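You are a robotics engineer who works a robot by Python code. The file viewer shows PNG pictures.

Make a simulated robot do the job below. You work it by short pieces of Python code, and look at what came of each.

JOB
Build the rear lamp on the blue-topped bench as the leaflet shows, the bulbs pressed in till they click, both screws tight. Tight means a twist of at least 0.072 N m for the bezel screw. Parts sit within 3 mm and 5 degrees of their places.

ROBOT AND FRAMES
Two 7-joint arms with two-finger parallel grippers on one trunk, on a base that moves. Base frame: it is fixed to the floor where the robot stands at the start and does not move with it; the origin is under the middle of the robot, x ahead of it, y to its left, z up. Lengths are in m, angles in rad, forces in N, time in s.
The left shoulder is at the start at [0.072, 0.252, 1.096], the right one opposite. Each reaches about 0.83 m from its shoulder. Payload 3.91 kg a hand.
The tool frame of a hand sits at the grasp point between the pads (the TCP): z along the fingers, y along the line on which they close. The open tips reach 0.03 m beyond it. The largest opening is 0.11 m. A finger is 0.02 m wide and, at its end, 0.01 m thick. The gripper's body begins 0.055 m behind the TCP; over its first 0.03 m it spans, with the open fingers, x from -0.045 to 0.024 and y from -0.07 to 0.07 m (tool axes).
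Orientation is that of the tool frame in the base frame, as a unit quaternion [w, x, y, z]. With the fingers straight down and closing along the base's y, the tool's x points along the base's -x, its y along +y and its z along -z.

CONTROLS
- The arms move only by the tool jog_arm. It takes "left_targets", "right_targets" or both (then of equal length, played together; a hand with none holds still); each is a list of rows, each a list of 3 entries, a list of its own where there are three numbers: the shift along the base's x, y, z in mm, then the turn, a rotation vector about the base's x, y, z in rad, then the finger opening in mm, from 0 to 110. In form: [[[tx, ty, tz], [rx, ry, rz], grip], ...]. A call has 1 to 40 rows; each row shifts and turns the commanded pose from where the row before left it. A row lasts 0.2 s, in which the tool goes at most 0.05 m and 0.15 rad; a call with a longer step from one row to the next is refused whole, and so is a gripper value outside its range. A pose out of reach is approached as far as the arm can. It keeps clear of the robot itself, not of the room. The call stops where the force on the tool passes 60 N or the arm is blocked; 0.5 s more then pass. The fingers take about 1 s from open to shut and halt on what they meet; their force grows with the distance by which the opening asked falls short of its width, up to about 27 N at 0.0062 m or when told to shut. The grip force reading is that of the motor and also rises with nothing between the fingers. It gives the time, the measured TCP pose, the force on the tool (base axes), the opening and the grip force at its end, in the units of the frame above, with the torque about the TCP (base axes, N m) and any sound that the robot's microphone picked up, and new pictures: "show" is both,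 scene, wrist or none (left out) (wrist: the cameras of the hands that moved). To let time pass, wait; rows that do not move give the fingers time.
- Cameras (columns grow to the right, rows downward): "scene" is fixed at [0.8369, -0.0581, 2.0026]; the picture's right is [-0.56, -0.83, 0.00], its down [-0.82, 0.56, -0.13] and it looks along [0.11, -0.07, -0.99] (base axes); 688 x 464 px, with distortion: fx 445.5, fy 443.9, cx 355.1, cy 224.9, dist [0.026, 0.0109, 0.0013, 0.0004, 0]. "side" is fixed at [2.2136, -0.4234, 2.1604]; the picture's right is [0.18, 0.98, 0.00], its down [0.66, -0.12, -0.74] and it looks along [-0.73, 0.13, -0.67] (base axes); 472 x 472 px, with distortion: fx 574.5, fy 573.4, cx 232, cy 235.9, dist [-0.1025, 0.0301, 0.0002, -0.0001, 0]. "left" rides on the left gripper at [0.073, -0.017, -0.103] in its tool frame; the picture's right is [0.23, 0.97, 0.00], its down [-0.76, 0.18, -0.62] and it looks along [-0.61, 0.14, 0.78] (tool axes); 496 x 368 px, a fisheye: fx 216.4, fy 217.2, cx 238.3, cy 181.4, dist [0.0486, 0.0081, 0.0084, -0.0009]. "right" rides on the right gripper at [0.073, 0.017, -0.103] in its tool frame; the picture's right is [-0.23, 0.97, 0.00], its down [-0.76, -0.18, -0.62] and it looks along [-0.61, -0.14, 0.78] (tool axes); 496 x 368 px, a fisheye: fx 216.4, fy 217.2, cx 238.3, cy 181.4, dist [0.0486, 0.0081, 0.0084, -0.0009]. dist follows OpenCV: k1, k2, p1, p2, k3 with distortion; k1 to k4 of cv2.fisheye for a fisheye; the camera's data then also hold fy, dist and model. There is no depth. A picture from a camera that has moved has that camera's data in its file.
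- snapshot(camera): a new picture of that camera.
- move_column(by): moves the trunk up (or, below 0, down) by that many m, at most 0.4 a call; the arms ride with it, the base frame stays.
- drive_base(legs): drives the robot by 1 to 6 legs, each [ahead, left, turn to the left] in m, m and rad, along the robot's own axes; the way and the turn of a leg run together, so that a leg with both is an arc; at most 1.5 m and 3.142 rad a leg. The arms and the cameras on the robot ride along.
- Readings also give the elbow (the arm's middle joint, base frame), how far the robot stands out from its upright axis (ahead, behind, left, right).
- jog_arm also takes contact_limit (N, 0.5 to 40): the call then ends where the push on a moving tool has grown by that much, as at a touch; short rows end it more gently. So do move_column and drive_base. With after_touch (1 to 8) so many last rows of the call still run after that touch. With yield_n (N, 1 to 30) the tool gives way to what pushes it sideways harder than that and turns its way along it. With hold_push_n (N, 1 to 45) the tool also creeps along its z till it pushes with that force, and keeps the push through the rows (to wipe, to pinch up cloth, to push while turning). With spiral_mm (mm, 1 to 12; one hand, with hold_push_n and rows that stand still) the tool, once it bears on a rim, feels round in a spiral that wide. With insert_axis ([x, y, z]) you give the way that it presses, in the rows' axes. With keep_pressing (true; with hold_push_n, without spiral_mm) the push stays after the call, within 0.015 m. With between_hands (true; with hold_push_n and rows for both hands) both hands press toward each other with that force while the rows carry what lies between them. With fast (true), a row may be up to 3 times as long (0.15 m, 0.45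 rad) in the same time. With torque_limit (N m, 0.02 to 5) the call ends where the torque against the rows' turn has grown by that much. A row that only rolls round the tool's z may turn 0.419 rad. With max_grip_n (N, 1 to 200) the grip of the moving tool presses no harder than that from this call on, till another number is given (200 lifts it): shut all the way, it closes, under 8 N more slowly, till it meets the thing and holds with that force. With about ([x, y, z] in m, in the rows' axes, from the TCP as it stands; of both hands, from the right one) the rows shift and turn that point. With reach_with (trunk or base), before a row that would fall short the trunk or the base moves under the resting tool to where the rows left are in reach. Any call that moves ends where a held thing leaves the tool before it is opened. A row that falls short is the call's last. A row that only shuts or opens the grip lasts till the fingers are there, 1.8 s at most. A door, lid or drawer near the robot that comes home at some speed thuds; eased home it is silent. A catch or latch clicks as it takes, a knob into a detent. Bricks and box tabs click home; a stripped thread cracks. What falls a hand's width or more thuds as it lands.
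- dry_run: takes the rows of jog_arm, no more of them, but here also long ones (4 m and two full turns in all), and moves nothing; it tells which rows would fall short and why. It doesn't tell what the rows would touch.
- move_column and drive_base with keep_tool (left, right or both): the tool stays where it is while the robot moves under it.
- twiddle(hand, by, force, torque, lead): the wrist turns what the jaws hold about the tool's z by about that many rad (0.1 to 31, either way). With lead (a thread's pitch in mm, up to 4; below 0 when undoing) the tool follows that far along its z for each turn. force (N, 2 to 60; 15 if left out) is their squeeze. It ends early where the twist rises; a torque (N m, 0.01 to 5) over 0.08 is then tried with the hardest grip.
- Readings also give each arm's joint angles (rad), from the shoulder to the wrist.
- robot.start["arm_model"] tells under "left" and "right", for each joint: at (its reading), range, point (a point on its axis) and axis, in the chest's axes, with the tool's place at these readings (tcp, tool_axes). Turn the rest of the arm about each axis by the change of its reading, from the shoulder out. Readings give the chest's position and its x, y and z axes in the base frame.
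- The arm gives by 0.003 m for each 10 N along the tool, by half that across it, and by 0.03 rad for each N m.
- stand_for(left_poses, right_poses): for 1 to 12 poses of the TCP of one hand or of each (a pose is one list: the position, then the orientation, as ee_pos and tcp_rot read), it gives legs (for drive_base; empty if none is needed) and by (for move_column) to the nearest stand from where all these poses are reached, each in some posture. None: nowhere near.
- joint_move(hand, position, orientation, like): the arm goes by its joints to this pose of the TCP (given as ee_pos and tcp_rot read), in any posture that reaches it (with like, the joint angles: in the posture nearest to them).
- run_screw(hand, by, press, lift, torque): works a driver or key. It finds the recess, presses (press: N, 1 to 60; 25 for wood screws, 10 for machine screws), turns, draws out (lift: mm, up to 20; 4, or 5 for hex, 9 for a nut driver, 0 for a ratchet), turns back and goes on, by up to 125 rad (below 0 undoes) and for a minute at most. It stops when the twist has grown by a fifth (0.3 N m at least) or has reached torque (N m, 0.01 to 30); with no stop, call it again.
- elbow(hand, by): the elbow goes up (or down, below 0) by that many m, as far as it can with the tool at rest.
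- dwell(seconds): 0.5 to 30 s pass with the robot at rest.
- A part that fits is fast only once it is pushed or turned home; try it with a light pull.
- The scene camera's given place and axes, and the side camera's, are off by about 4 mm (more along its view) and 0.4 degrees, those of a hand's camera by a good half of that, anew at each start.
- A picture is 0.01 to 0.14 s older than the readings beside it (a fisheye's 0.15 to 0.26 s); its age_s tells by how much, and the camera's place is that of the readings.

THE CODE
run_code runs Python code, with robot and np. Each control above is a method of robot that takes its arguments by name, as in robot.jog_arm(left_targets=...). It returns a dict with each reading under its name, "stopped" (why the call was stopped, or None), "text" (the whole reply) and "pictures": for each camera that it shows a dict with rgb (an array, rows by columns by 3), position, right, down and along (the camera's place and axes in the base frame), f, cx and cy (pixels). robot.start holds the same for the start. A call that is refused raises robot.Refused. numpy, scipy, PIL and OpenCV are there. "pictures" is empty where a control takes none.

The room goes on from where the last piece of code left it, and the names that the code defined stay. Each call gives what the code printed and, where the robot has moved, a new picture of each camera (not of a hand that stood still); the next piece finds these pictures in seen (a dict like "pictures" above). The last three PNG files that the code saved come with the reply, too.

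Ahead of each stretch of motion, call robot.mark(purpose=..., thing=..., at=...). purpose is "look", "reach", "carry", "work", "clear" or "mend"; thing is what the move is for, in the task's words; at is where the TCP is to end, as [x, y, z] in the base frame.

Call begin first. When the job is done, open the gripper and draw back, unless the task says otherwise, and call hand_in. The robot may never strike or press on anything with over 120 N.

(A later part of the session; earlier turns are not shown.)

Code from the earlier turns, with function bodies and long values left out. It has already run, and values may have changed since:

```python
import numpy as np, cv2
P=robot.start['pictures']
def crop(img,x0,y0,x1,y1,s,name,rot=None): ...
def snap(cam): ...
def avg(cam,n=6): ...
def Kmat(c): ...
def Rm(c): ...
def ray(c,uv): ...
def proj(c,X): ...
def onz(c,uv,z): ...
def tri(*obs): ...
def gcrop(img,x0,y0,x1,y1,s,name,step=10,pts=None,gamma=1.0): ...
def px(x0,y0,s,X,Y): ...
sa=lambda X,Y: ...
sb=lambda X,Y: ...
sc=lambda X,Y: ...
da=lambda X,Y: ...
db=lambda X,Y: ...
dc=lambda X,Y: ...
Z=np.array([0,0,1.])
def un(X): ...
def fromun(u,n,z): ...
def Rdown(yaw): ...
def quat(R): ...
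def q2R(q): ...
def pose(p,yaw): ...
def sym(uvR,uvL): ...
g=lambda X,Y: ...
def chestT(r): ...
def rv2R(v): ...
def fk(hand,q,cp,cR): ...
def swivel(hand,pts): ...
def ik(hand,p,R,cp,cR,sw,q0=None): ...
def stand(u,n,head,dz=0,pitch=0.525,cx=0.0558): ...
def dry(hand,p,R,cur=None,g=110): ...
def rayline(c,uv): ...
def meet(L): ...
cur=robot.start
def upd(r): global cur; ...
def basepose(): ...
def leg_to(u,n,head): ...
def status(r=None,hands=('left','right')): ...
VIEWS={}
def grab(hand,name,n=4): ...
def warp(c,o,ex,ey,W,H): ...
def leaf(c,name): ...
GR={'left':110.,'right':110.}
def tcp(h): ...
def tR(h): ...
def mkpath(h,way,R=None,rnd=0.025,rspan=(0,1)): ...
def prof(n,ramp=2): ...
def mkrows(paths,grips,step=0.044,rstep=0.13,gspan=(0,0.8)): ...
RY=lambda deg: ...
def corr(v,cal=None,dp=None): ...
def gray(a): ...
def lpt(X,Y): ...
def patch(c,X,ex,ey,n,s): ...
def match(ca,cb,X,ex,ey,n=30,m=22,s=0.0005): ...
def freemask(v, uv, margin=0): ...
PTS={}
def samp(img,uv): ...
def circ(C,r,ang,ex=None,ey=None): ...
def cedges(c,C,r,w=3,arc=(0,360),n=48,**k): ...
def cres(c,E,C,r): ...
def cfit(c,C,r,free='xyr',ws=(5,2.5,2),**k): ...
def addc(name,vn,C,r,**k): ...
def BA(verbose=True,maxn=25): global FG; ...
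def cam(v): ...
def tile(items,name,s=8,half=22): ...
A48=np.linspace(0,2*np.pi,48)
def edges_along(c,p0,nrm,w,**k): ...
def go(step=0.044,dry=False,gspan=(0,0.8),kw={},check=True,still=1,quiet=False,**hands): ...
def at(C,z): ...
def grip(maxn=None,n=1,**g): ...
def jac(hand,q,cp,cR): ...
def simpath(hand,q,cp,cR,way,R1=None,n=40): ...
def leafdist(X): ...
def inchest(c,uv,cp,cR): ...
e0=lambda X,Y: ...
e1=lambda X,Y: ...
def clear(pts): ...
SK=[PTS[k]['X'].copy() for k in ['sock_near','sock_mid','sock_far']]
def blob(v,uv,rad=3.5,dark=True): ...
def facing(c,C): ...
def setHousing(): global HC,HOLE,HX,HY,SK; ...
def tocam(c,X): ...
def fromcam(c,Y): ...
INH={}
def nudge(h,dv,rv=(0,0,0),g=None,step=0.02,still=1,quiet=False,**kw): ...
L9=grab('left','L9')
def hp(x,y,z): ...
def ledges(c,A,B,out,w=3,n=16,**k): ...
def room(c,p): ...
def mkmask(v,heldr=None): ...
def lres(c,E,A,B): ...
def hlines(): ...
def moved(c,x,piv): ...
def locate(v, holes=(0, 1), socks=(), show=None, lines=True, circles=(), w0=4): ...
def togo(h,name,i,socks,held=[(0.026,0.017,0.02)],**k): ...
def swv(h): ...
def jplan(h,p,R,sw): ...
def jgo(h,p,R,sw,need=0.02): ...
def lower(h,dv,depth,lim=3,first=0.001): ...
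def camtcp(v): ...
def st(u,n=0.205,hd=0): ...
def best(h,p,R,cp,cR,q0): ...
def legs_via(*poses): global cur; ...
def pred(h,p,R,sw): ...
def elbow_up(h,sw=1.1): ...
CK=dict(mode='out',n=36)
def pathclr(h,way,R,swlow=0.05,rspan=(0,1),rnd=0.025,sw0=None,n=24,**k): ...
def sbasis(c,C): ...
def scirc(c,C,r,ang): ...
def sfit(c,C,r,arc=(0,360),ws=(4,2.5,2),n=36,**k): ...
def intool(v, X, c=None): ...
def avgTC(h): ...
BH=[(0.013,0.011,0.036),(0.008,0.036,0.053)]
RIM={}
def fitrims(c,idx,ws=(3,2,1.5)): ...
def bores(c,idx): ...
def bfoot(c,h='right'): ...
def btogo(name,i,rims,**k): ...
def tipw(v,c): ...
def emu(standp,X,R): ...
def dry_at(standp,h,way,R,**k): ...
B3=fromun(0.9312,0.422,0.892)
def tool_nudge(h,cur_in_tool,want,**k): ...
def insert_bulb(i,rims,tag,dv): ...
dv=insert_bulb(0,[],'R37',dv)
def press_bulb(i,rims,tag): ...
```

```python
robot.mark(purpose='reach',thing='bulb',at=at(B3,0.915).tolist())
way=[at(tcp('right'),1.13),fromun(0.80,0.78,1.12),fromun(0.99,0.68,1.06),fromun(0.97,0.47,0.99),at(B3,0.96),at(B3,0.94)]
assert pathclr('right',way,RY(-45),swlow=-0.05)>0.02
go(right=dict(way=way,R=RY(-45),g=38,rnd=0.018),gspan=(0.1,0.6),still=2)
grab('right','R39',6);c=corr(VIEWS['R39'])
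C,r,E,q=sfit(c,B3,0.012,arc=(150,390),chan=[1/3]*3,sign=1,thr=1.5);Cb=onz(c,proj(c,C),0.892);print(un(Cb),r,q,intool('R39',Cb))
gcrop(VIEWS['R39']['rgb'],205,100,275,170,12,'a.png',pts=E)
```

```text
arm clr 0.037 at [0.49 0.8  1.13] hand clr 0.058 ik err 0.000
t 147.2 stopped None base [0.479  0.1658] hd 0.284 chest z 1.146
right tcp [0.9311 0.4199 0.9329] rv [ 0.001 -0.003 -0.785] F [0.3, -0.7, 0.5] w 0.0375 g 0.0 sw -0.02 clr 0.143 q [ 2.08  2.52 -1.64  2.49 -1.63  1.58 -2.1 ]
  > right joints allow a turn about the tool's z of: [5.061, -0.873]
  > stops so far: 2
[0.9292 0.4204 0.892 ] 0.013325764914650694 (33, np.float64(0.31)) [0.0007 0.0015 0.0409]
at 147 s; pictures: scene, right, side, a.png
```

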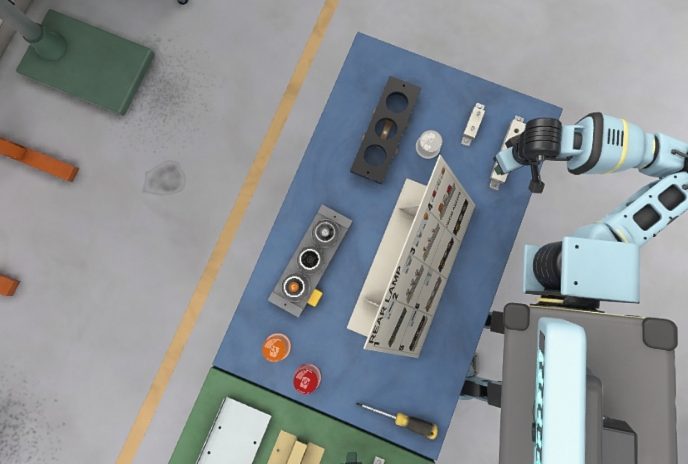

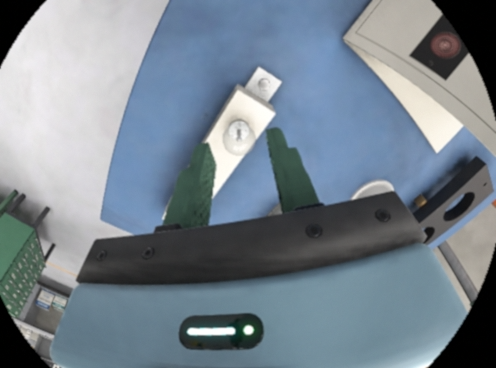

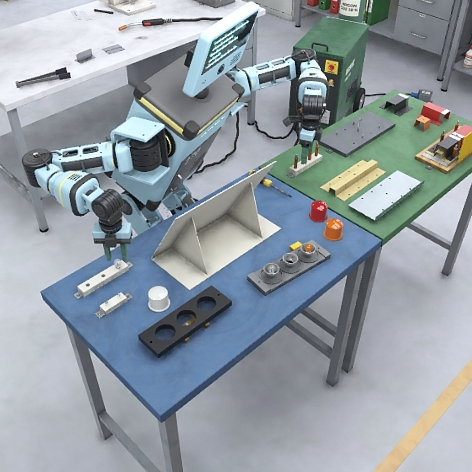

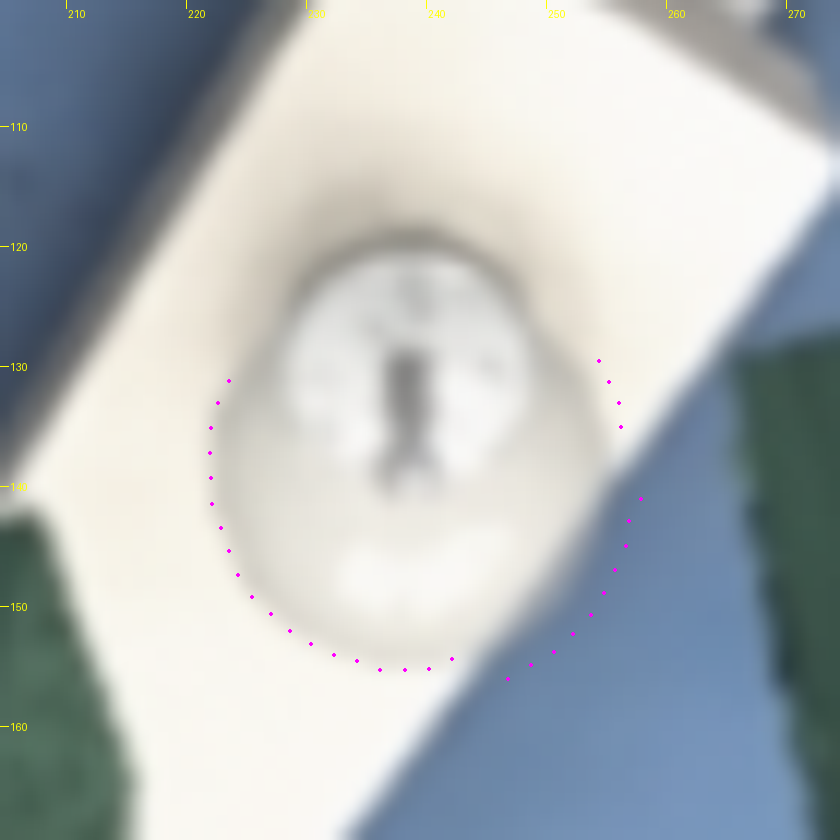

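```python
Cb=onz(c,(238.3,139.0),0.892);print(intool('R39',Cb))
tool_nudge('right',intool('R39',Cb),[0.0008,0.0008,0.0240],g=33,still=0,quiet=True)
grip(maxn=10,n=1,right=0)
grab('right','R40',6)
assert 0.019<cur['right_gripper_width']<0.026
robot.mark(purpose='carry',thing='bulb',at=at(SK[1],0.925).tolist())
way=[at(tcp('right'),0.955),fromun(0.97,0.47,0.99),fromun(0.99,0.68,1.06),fromun(0.80,0.78,1.12),fromun(0.60,0.79,1.12),at(SK[1],1.11)]
assert pathclr('right',way,RY(-45),swlow=-0.05)>0.02
go(right=dict(way=way,R=RY(-45),rnd=0.018),still=0)
elbow_up('right')
grab('right','R41',6);mkmask('R41',BH);c=locate('R41');fitrims(c,[0,1]);bores(c,[1])
gcrop(VIEWS['R40']['rgb'],210,115,270,175,12,'a.png');gcrop(VIEWS['R41']['rgb'],210,115,270,175,12,'b.png')
```

```text
[0.0003 0.0001 0.0409]
t 149.3 stopped None base [0.479  0.1658] hd 0.284 chest z 1.1536
right tcp [0.9328 0.4207 0.9151] rv [-0.001 -0.002 -0.785] F [0.4, 0.0, -0.1] w 0.0235 g 8.0 sw 0.02 clr 0.136 q [ 2.08  2.52 -1.74  2.48 -1.71  1.52 -2.1 ]
  > right joints allow a turn about the tool's z of: [5.061, -0.873]
  > stops so far: 2
arm clr 0.035 at [0.57 0.79 1.12] hand clr 0.054 ik err 0.003
t 154.0 stopped None base [0.479  0.1658] hd 0.284 chest z 1.1754
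right tcp [0.5284 0.7894 1.1119] rv [ 0.     0.    -0.787] F [0.0, 0.2, 0.1] w 0.0235 g 8.2 sw -0.05 clr 0.044 q [ 2.19  0.58 -1.5   1.31 -1.45  1.8  -1.32]
  > right joints allow a turn about the tool's z of: [4.363, -1.571]
  > stops so far: 2
t 156.2 stopped None base [0.479  0.1658] hd 0.284 chest z 1.1754
right tcp [0.5287 0.7897 1.1121] rv [ 0.002 -0.001 -0.787] F [-0.2, 0.2, 1.2] w 0.0235 g 8.3 sw 0.88 clr 0.159 q [ 2.73  0.35 -2.52  1.31 -0.7   1.29 -1.59]
  > stops so far: 2
R41 hand is off its reading by [ 1.05 -3.05  1.43] [-0.  -0.3 -0.3] med res 0.08 n 71
rim 0 [ 0.4731 -0.0666] 0.0255 (48, 48, 0.11)
rim 1 [1.7143 3.1445] 0.0244 (41, 48, 0.43)
bore 1 [0.6643 0.8034] 0.0065 (43, 43, 0.19)
at 156 s; pictures: scene, right, side, a.png, b.png
```

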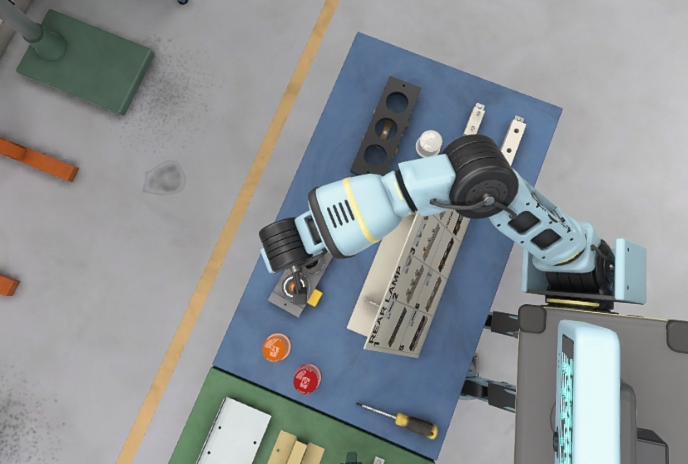

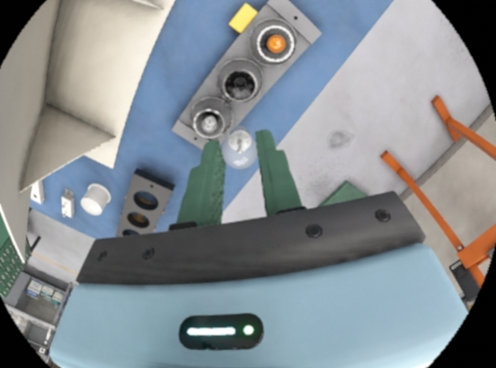

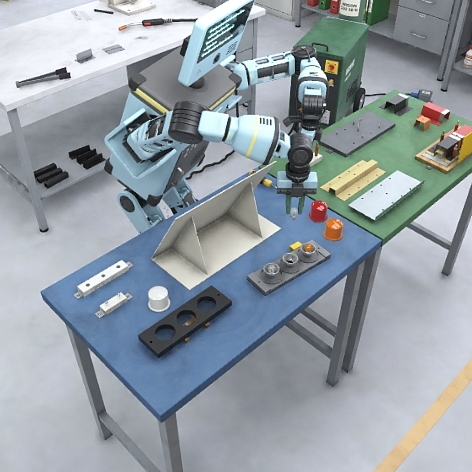

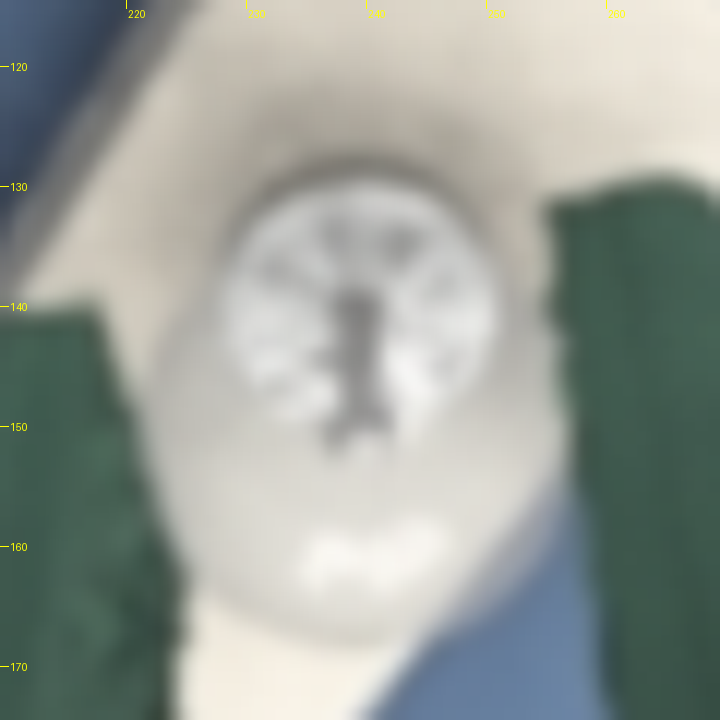

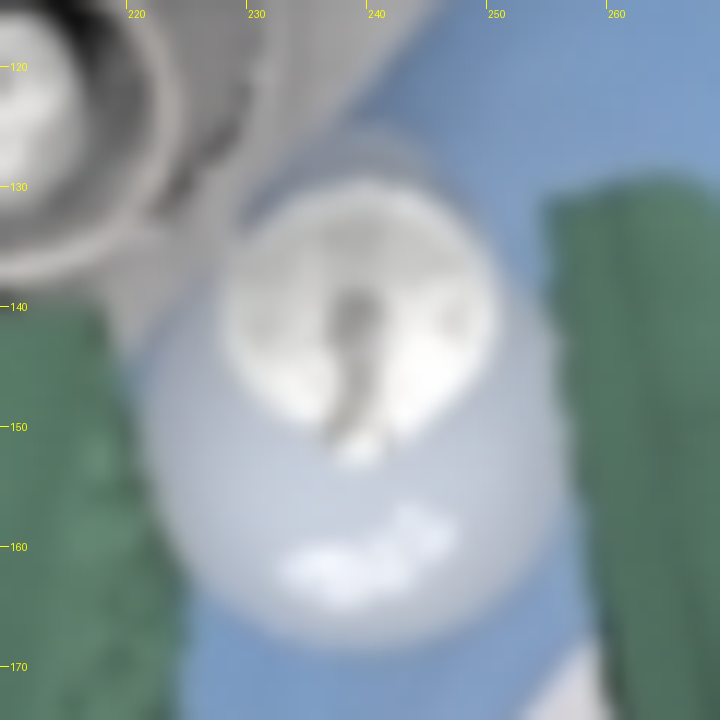

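```python
c4=corr(VIEWS['R40']);G0=onz(c4,(239.2,150.4),0.892);print(intool('R40',G0));INH['right']=dict(G=tocam(c4,G0),ax=Rm(c4)@Z)
F,ax=bfoot(c);dv=SK[1]-F;print(un(dv)*1e3,un(ax))
nudge('right',dv+[0,0,0.035],step=0.044,still=0)
elbow_up('right')
upd(robot.dwell(seconds=0.5))
dv,c=btogo('R42',1,[0])
nudge('right',dv+[0,0,0.0032],step=0.02,still=3)
dv,c=btogo('R43',1,[0],show='a.png')
dv=insert_bulb(1,[0],'R44',dv)
```

```text
[0.0012 0.0008 0.0223]
[   0.8728    3.1388 -180.9154] [ 0.0005 -0.004   1.    ]
t 157.9 stopped None base [0.4789 0.1658] hd 0.284 chest z 1.1725
right tcp [0.5317 0.7952 0.9665] rv [ 0.     0.    -0.785] F [0.5, -0.3, -0.8] w 0.0235 g 8.5 sw 0.57 clr 0.061 q [ 2.36  0.5  -2.23  1.38 -1.13  1.19 -1.39]
  > right joints allow a turn about the tool's z of: [4.538, -1.571]
  > stops so far: 2
t 159.1 stopped None base [0.479  0.1658] hd 0.284 chest z 1.171
right tcp [0.5315 0.7956 0.9669] rv [ 0.001  0.002 -0.787] F [0.8, 0.0, 0.2] w 0.0235 g 7.5 sw 0.90 clr 0.077 q [ 2.52  0.36 -2.56  1.39 -0.82  1.01 -1.52]
  > stops so far: 2
R42 hand is off its reading by [ 1.29 -2.5   0.42] [ 2.3 -0.3 -1.1] med res 0.08 n 87
to go [ -0.5772  -2.1525 -34.6459] axis [ 0.0058 -0.0014  1.    ]
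t 161.1 stopped None base [0.479  0.1658] hd 0.284 chest z 1.1712
right tcp [0.5303 0.7912 0.9346] rv [-0.003 -0.003 -0.783] F [0.0, -0.7, -0.5] w 0.0235 g 8.3 sw 0.81 clr 0.057 q [ 2.43  0.4  -2.48  1.39 -0.95  1.01 -1.46]
  > right joints allow a turn about the tool's z of: [4.363, -1.571]
  > stops so far: 2
R43 hand is off its reading by [ 1.41 -2.38  1.62] [ 4.6 -2.   0.2] med res 0.08 n 89
to go [-0.3275  1.743  -3.6279] axis [ 0.0032 -0.0031  1.    ]
R440 hand is off its reading by [ 2.44 -2.84  2.71] [ 4.6 -2.6  0.2] med res 0.11 n 89
to go [ 0.1382  0.315  -3.1336] axis [ 0.0034 -0.0023  1.    ]
t 164.1 stopped stopped in row 6 (right hand): the force on the tool changed by as much as was asked; the commanded pose now lies on the row's line, as far along as the tool got base [0.4789 0.1658] hd 0.284 chest z 1.1699
right tcp [0.5274 0.7935 0.9262] rv [-0.001 -0.002 -0.783] F [0.2, -0.4, 2.1] w 0.0235 g 7.6 sw 0.65 clr 0.049 q [ 2.34  0.46 -2.32  1.38 -1.1   1.09 -1.4 ]
  > right joints allow a turn about the tool's z of: [4.363, -1.571]
  > stops so far: 2
  > stopped in row 6 (right hand): the force on the tool changed by as much as was asked; the commanded pose now lies on the row's line, as far along as the tool got
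R44in hand is off its reading by [ 1.42 -2.72  1.54] [ 5.2 -4.   0.3] med res 0.1 n 91
to go [0.6924 0.2779 4.1247] axis [ 0.001  -0.0061  1.    ]
at 165 s; pictures: scene, right, side, a.png, b.png
```

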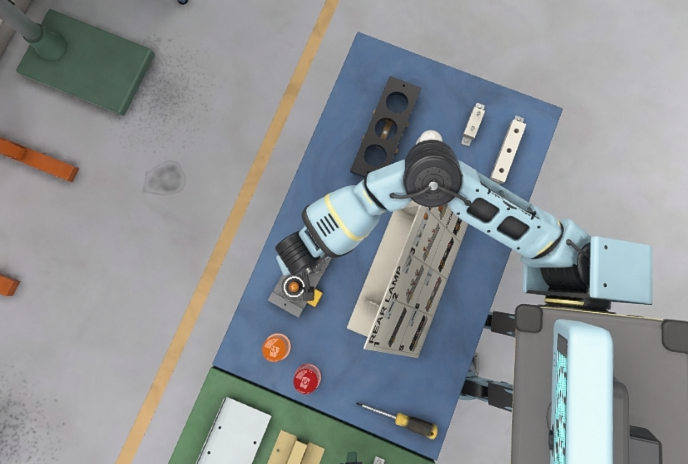

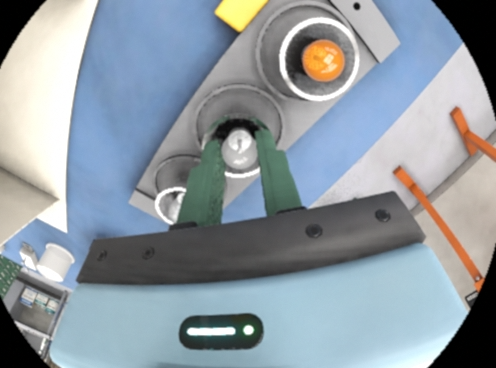

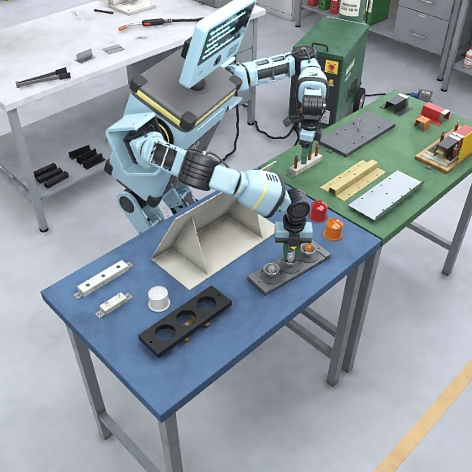

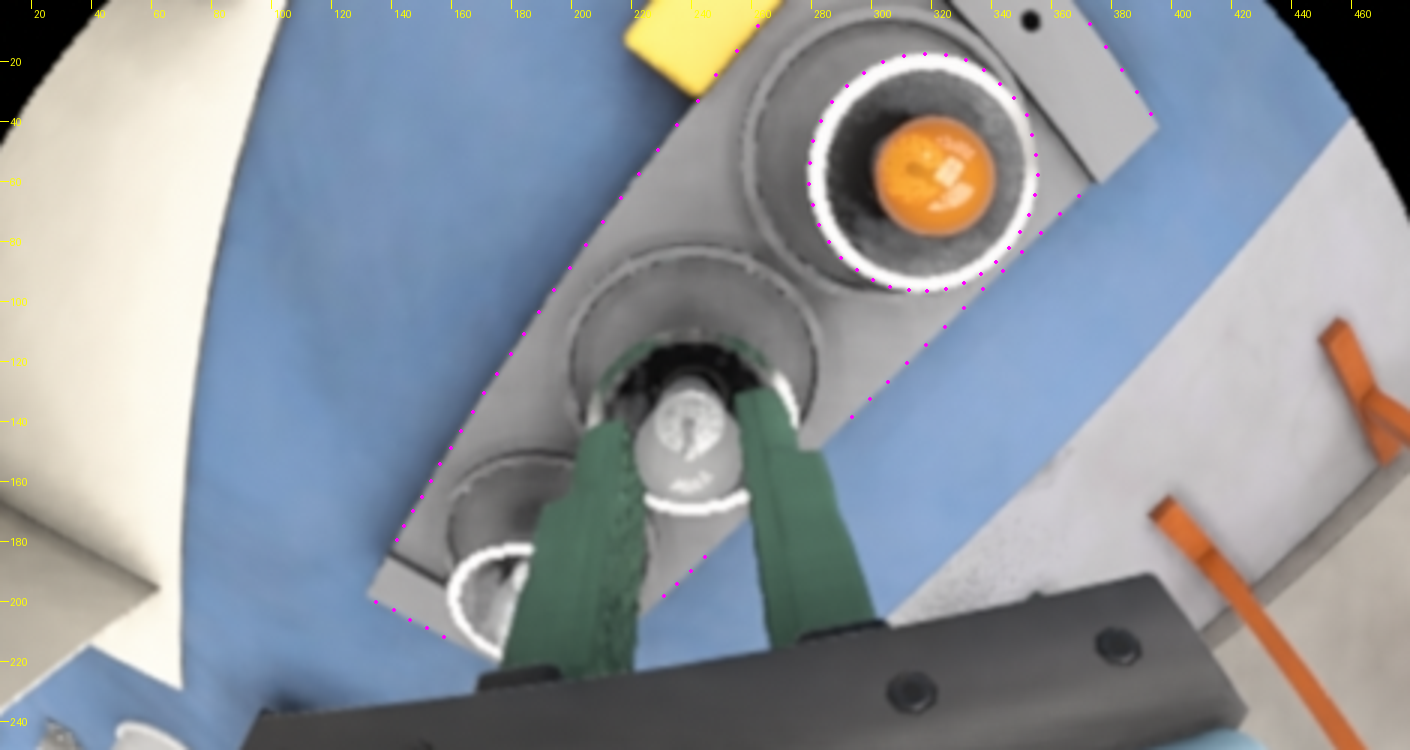

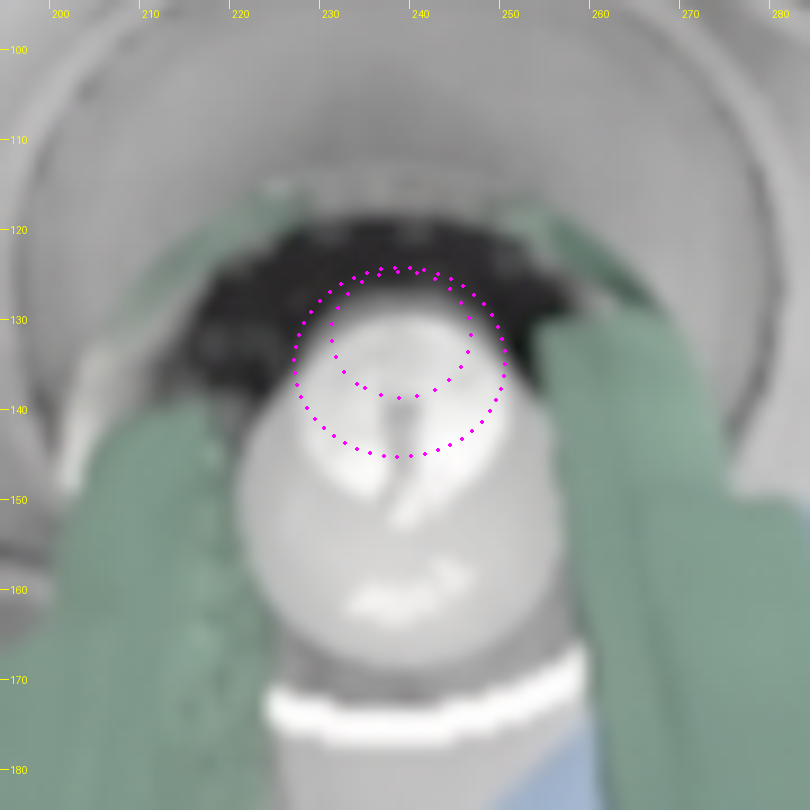

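```python
press_bulb(1,[0],'R45')
```

```text
t 166.9 stopped None base [0.479  0.1658] hd 0.284 chest z 1.1612
right tcp [0.5292 0.7941 0.9489] rv [-0.001 -0.002 -0.783] F [0.1, -0.3, 0.4] w 0.0 g 21.0 sw 0.54 clr 0.052 q [ 2.36  0.52 -2.2   1.4  -1.17  1.2  -1.37]
  > right joints allow a turn about the tool's z of: [4.538, -1.571]
  > stops so far: 2
R45 hand is off its reading by [ 1.19 -3.16  0.95] [ 2.  -0.8 -1. ] med res 0.11 n 94
tip [0.0001 0.0007 0.9222]
t 169.9 stopped stopped in row 12 (right hand): the force on the tool changed by as much as was asked; the commanded pose now lies on the row's line, as far along as the tool got base [0.4789 0.1658] hd 0.284 chest z 1.1612
right tcp [0.5265 0.7935 0.9396] rv [-0.001 -0.004 -0.783] F [-0.6, -1.3, 2.2] w 0.0 g 20.8 sw 0.54 clr 0.047 q [ 2.34  0.51 -2.2   1.4  -1.18  1.19 -1.36]
  > right joints allow a turn about the tool's z of: [4.363, -1.571]
  > heard: snap
  > stops so far: 2
  > stopped in row 12 (right hand): the force on the tool changed by as much as was asked; the commanded pose now lies on the row's line, as far along as the tool got
at 170 s; pictures: scene, right, side, b.png
```

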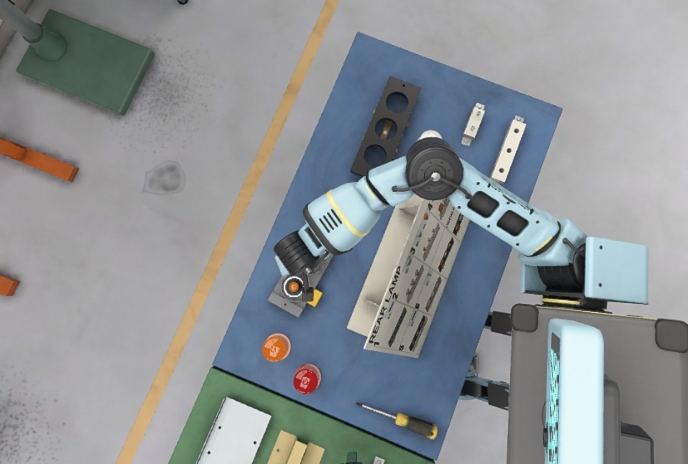

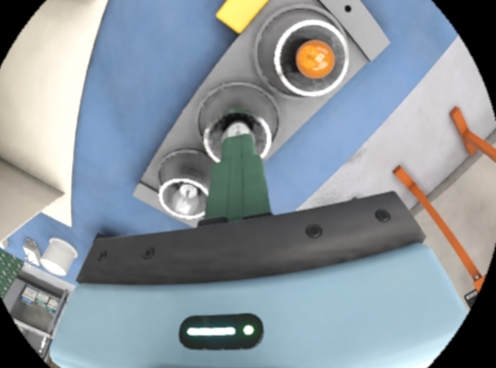

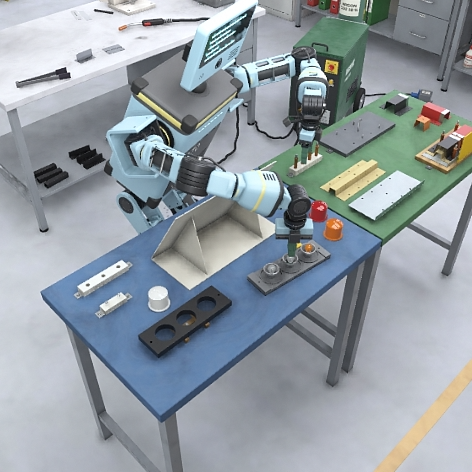

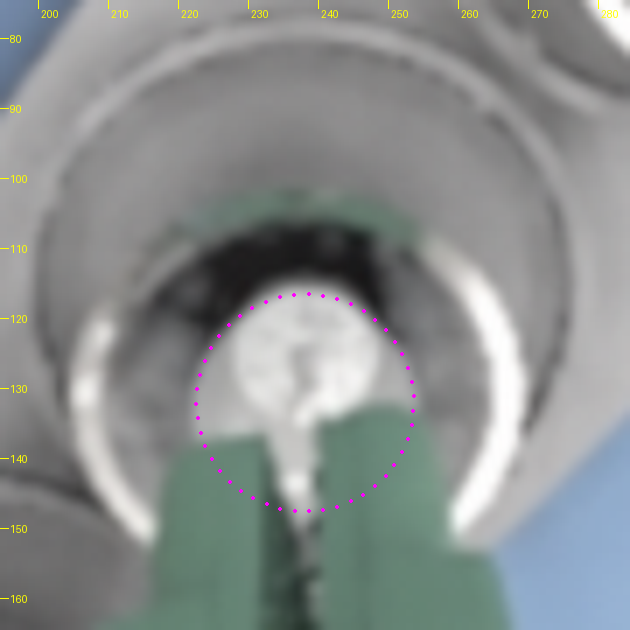

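```python
ZT=0.855
def lensfit(c,C,name='',ztop=0.903,**k):
    a=facing(c,C)
    Ct,rt,Et,q1=cfit(c,at(C,ztop),0.028,arc=(a+95,a+265),ws=(4,2.5,2),mode='out',**k)
    Cf,rf,Ef,q2=cfit(c,at(C,ZT+0.001),0.033,arc=(a-85,a+85),ws=(4,2.5,2),mode='out',**k)
    print(name,'top',un(Ct),round(rt,4),q1,'flange',un(Cf),round(rf,4),q2);return Ct,rt,Et,Cf,rf,Ef
LO,LR,LW=[PTS[k]['X'].copy() for k in['orange_top','red_top','white_top']]
it=[]
for v,C in [('L8',LO),('L9',LO),('L8',LR),('L12',LR),('R23',LW),('R9',LW)]:
    c=locate(v,socks=(1,2)) if v in('L8','L9') else corr(VIEWS[v])
    Ct,rt,Et,Cf,rf,Ef=lensfit(c,C,v);it.append((v,proj(c,at(C,0.88)),np.r_[Et,Ef],np.r_[proj(c,circ(Ct,rt,A48)),proj(c,circ(Cf,rf,A48))]))
tile(it,'a.png',s=4,half=55)
c=locate('L9',socks=(1,2))
for z in [0.8708]:
  for r0,sg,nm in [(0.0345,1,'inner'),(0.0375,-1,'outer')]:
    C,r,E,q=cfit(c,at(SK[1],z),r0,ws=(2,1.5),chan=[1/3]*3,sign=sg,thr=2);print(nm,un(C-SK[1]),r,q)
gcrop(L9['rgb'],100,40,210,145,9,'b.png',pts=np.r_[proj(c,circ(at(SK[1],0.8708),0.0345,A48)),proj(c,circ(at(SK[1],0.8708),0.037,A48))])
```

```text
L8 hand is off its reading by [0.64 0.1  0.06] [-0.1  0.3  0.4] med res 0.12 n 128
L8 top [0.2992 0.7854 0.903 ] 0.0287 (40, 48, 0.19) flange [0.2977 0.7863 0.856 ] 0.0331 (48, 48, 0.16)
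L9 hand is off its reading by [-1.02  0.36  1.4 ] [ 0.5 -0.1  0.9] med res 0.19 n 121
L9 top [0.293 0.787 0.903] 0.0258 (30, 48, 0.35) flange [0.2976 0.7867 0.856 ] 0.0332 (47, 48, 0.24)
L8 hand is off its reading by [0.64 0.1  0.06] [-0.1  0.3  0.4] med res 0.12 n 128
L8 top [0.2594 0.6878 0.903 ] 0.0286 (33, 48, 0.23) flange [0.2571 0.6875 0.856 ] 0.0331 (48, 48, 0.23)
L12 top [0.2586 0.6857 0.903 ] 0.0286 (48, 48, 0.12) flange [0.2581 0.6873 0.856 ] 0.0329 (48, 48, 0.15)
R23 top [0.9268 0.6173 0.903 ] 0.0281 (48, 48, 0.2) flange [0.9265 0.6179 0.856 ] 0.033 (48, 48, 0.15)
R9 top [0.9234 0.6209 0.903 ] 0.0287 (48, 48, 0.07) flange [0.9231 0.621  0.856 ] 0.0327 (48, 48, 0.06)
L9 hand is off its reading by [-1.02  0.36  1.4 ] [ 0.5 -0.1  0.9] med res 0.19 n 121
inner [-0.0005  0.0001 -0.0099] 0.03423419592946775 (48, 48, 0.3)
outer [ 0.0003  0.0004 -0.0099] 0.03742859938336533 (45, 45, 0.23)
at 170 s; pictures: a.png, b.png
```

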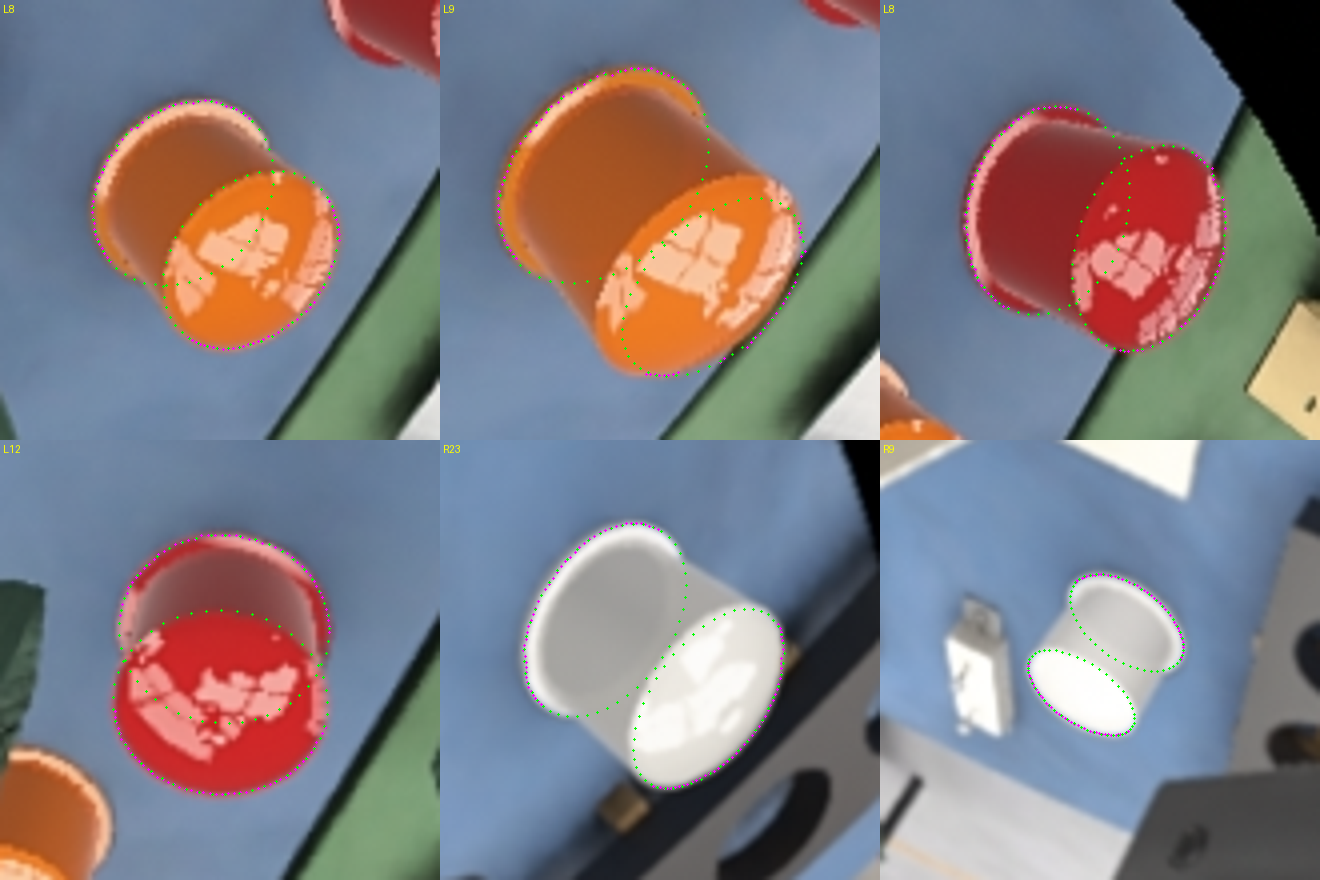

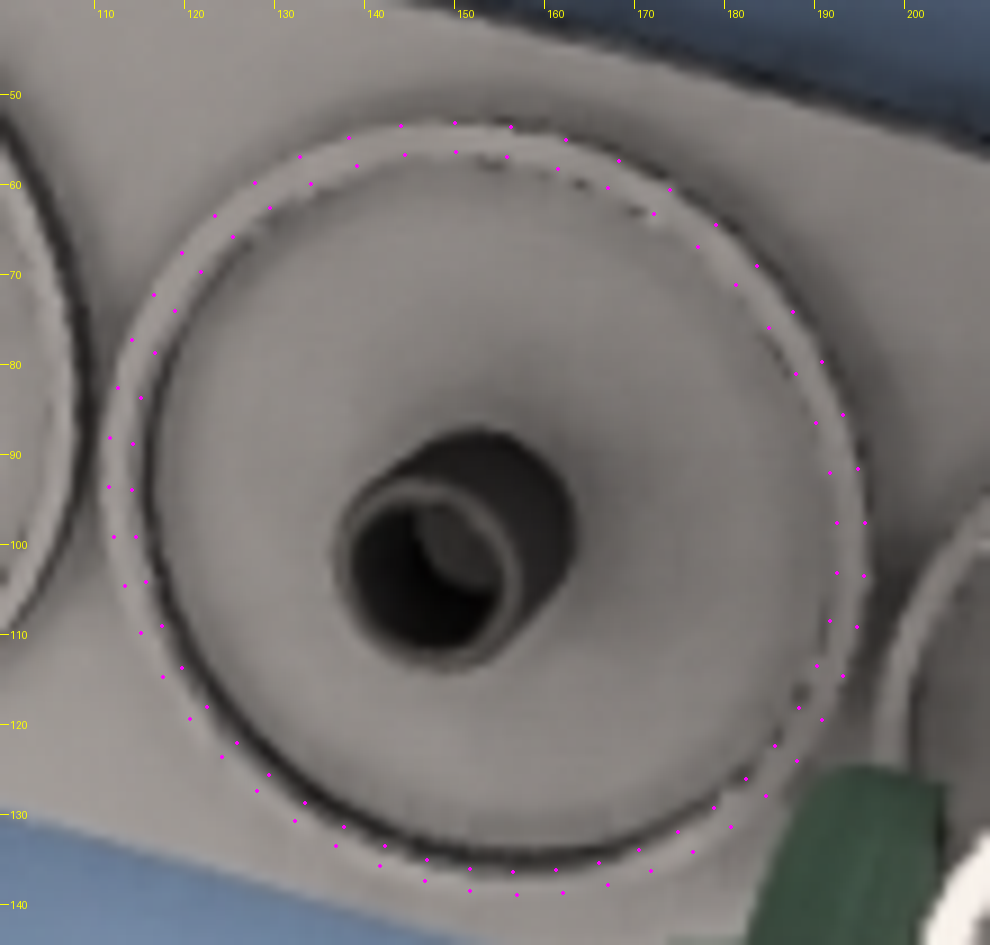

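```python
LO=fromun(0.2980,0.7864,0.902);LR=fromun(0.2580,0.6872,0.902);LW=fromun(0.9255,0.621,0.902)
robot.mark(purpose='reach',thing='lenses',at=at(LW,0.905).tolist())
way=[at(tcp('right'),1.14),fromun(0.72,0.765,1.165)]
assert pathclr('right',way,RY(-10),swlow=-0.05)>0.02
go(right=dict(way=way,R=RY(-10),g=80,rspan=(0.3,1)),left=dict(way=[fromun(0.095,0.52,1.01)],R=RY(16),g=80),gspan=(0.3,0.9),still=0)
L=legs_via((0.525,0.18,0.17),(0.555,0.247,0.0));print(L)
upd(robot.drive_base(legs=L));status()
```

```text
arm clr 0.040 at [0.53 0.79 1.11] hand clr 0.087 ik err 0.000
t 173.2 stopped None base [0.479  0.1658] hd 0.284 chest z 1.1705
right tcp [0.7213 0.7654 1.1651] rv [-0.005  0.004 -0.175] F [0.8, 0.5, 0.6] w 0.0794 g 0.1 sw 0.13 clr 0.131 q [ 2.7   0.97 -2.02  1.48 -1.2   1.76 -2.22]
left tcp [0.0949 0.5201 1.0073] rv [0.    0.    0.276] F [0.7, 0.5, 0.4] w 0.0848 g 0.0 sw 0.10 clr 0.284 q [ 2.23  0.98 -1.75  2.02  1.7  -1.53  1.02]
  > left joints allow a turn about the tool's z of: [4.014, -1.92]
  > right joints allow a turn about the tool's z of: [5.236, -0.698]
  > stops so far: 2
[[0.0035406675102989497, -0.04805046731493785, -0.11372008087440533], [0.06428856389221799, -0.03562271517562004, -0.17000000000000004]]
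t 175.6 stopped None base [0.5524 0.2505] hd 0.003 chest z 1.171
left tcp [0.2833 0.6949 1.0084] rv [-0.002  0.001 -0.006] F [0.3, 0.4, 0.0] w 0.0798 g 0.0 sw 0.10 clr 0.126 q [ 2.23  0.98 -1.75  2.02  1.7  -1.53  1.02]
right tcp [0.9527 0.7559 1.165 ] rv [-0.005  0.004 -0.46 ] F [0.2, 0.5, -0.4] w 0.0794 g 0.1 sw 0.13 clr 0.196 q [ 2.7   0.97 -2.02  1.48 -1.2   1.76 -2.22]
  > stops so far: 2
at 176 s; pictures: scene, right, left, side
```

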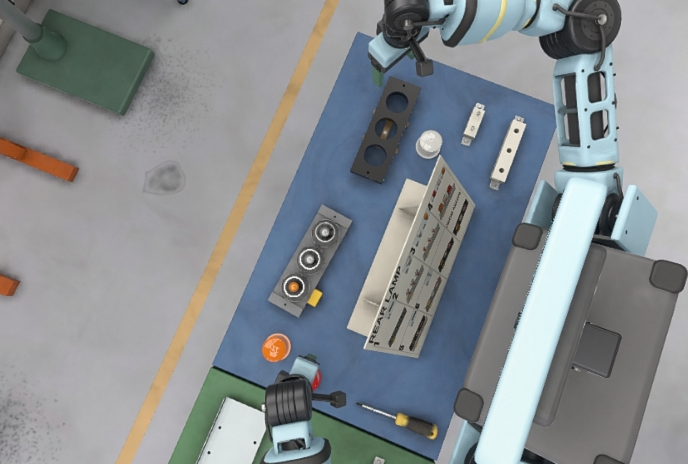

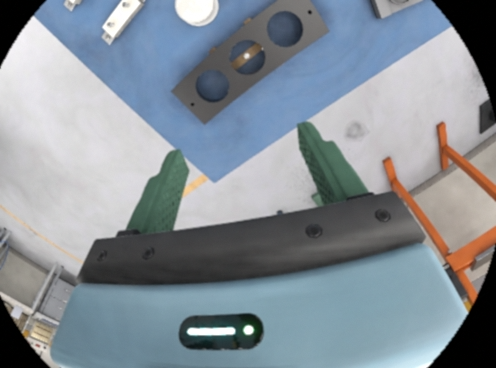

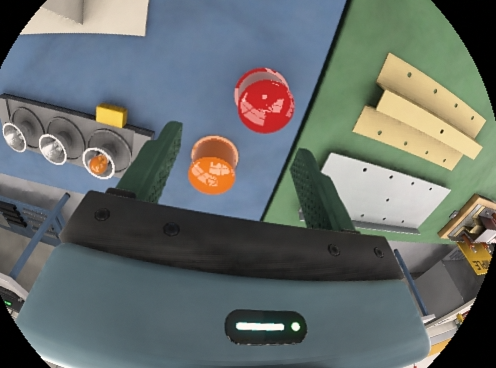

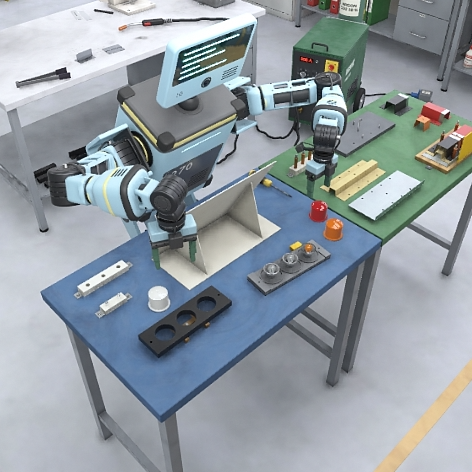

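```python
grab('right','R46');grab('left','L14')
wr=[fromun(0.965,0.70,1.03),at(LW,0.975),at(LW,0.945)];wl=[at(LO,0.99),at(LO,0.945)]
pathclr('right',wr,RY(-10),swlow=-0.05);pathclr('left',wl,RY(-60))
go(right=dict(way=wr,R=RY(-10),g=78,rnd=0.015),left=dict(way=wl,R=RY(-60),g=78,rnd=0.015),still=2)
grab('right','R47');grab('left','L15');it=[];LT={}
for h,v,C in [('left','L15',LO),('right','R47',LW)]:
    c=corr(VIEWS[v]);Ct,rt,Et,Cf,rf,Ef=lensfit(c,C,v,ztop=0.902);it.append((v,proj(c,at(C,0.88)),np.r_[Et,Ef],np.r_[proj(c,circ(Ct,rt,A48)),proj(c,circ(Cf,rf,A48))]));print(intool(v,Ct),intool(v,Cf));LT[h]=(intool(v,Ct)+intool(v,at(Cf,0.902)))/2
tile(it,'a.png',s=5,half=70)
```

```text
arm clr 0.058 at [0.93 0.62 0.95] hand clr 0.028 ik err 0.000
arm clr 0.127 at [0.28 0.69 1.01] hand clr 0.079 ik err 0.000
t 178.3 stopped None base [0.5525 0.2507] hd 0.003 chest z 1.1706
right tcp [0.9287 0.6221 0.9456] rv [ 0.001 -0.004 -0.177] F [-0.5, -0.1, 0.4] w 0.0787 g 0.0 sw 0.13 clr 0.060 q [ 2.42  1.39 -2.13  2.22 -1.6   1.42 -2.15]
left tcp [0.2982 0.7868 0.9454] rv [-0.001 -0.002 -1.051] F [-0.8, 1.0, -0.6] w 0.0789 g 0.0 sw 0.14 clr 0.139 q [ 2.07  0.77 -1.76  1.64  1.62 -1.43 -0.19]
  > left joints allow a turn about the tool's z of: [2.793, -3.142]
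  > right joints allow a turn about the tool's z of: [5.061, -0.698]
  > stops so far: 2
L15 top [0.2967 0.7857 0.902 ] 0.0288 (48, 48, 0.08) flange [0.2968 0.7857 0.856 ] 0.0329 (48, 48, 0.11)
[0.0014 0.0011 0.0422] [0.0014 0.0012 0.0882]
R47 top [0.9286 0.6202 0.902 ] 0.029 (48, 48, 0.09) flange [0.9287 0.6202 0.856 ] 0.033 (48, 48, 0.1)
[0.0018 0.0009 0.0443] [0.0019 0.001  0.0903]
at 178 s; pictures: scene, right, left, side, a.png
```

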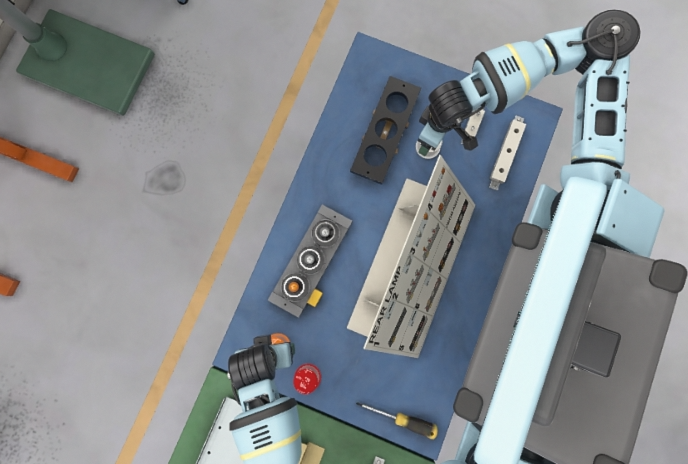

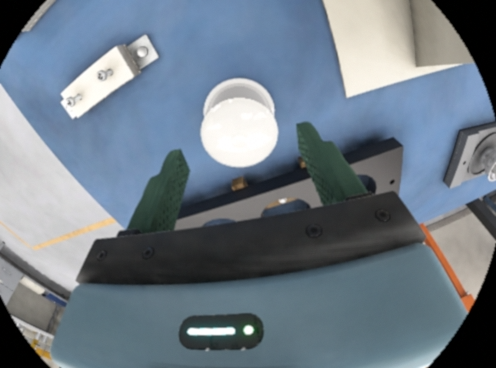

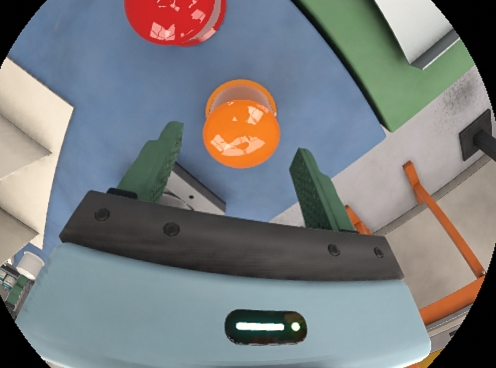

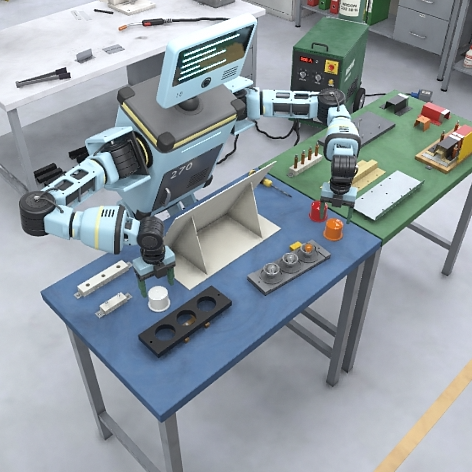

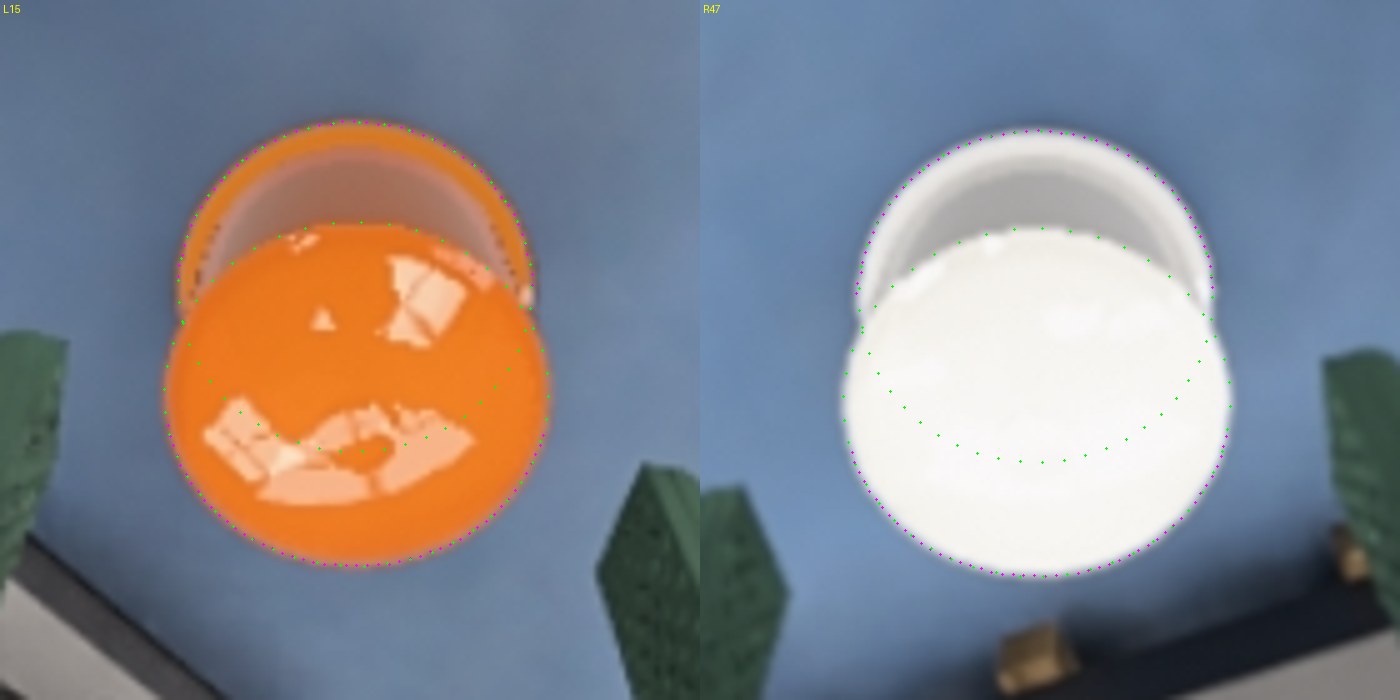

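```python
f=np.diff(prof(4));rows={}
for h in LT:
    d=tR(h)@(LT[h]-[0.0005,0.0007,0.005]);rows[h+'_targets']=[[(d*1e3*a).tolist(),[0,0,0],72.] for a in f]+[[[0,0,0],[0,0,0],0.]]*2
upd(robot.jog_arm(**rows,max_grip_n=12));GR.update(left=0.,right=0.);status()
def heldlens(h,v,C):
    grab(h,v);c=corr(VIEWS[v]);a=facing(c,C)
    Ct,rt,Et,q1=cfit(c,at(C,0.902),0.0288,arc=(a+125,a+235),ws=(4,2.5,2),mode='out',free='xy',n=24)
    Cf,rf,Ef,q2=cfit(c,at(C,0.856),0.033,arc=(a-60,a+60),ws=(4,2.5,2),mode='out',free='xy',n=24)
    print(v,intool(v,Ct),intool(v,Cf),un(Ct-Cf),q1,q2)
    Cm=(Ct+Cf)/2;INH[h]=dict(F=tocam(c,at(Cm,ZT)),ax=Rm(c)@Z);return (v,proj(c,at(Cm,0.885)),np.r_[Et,Ef],np.r_[proj(c,circ(at(Cm,0.902),0.0288,A48)),proj(c,circ(at(Cm,0.856),0.033,A48))])
tile([heldlens('left','L16',tcp('left')),heldlens('right','R48',tcp('right'))],'a.png',s=5,half=70)
```

```text
t 181.0 stopped None base [0.5525 0.2507] hd 0.003 chest z 1.1706
left tcp [0.2969 0.7856 0.9064] rv [-0.001 -0.002 -1.051] F [-0.1, 0.2, 0.5] w 0.0568 g 10.1 sw 0.15 clr 0.137 q [ 2.    0.76 -1.78  1.62  1.57 -1.37 -0.2 ]
right tcp [0.9275 0.6218 0.9082] rv [-0.003 -0.003 -0.173] F [0.9, -1.1, -0.6] w 0.0571 g 10.8 sw 0.19 clr 0.057 q [ 2.33  1.37 -2.16  2.2  -1.68  1.32 -2.14]
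  > left joints allow a turn about the tool's z of: [2.793, -3.142]
  > right joints allow a turn about the tool's z of: [5.061, -0.873]
  > stops so far: 2
L16 [ 0.0002 -0.0002  0.0048] [-0.0001 -0.0001  0.0508] [-0.0003 -0.0002  0.046 ] (24, 24, 0.12) (24, 24, 0.11)
R48 [0.0021 0.0011 0.0039] [0.0013 0.001  0.0499] [-0.0005 -0.0007  0.046 ] (24, 24, 0.13) (24, 24, 0.1)
at 181 s; pictures: scene, right, left, side, a.png
```

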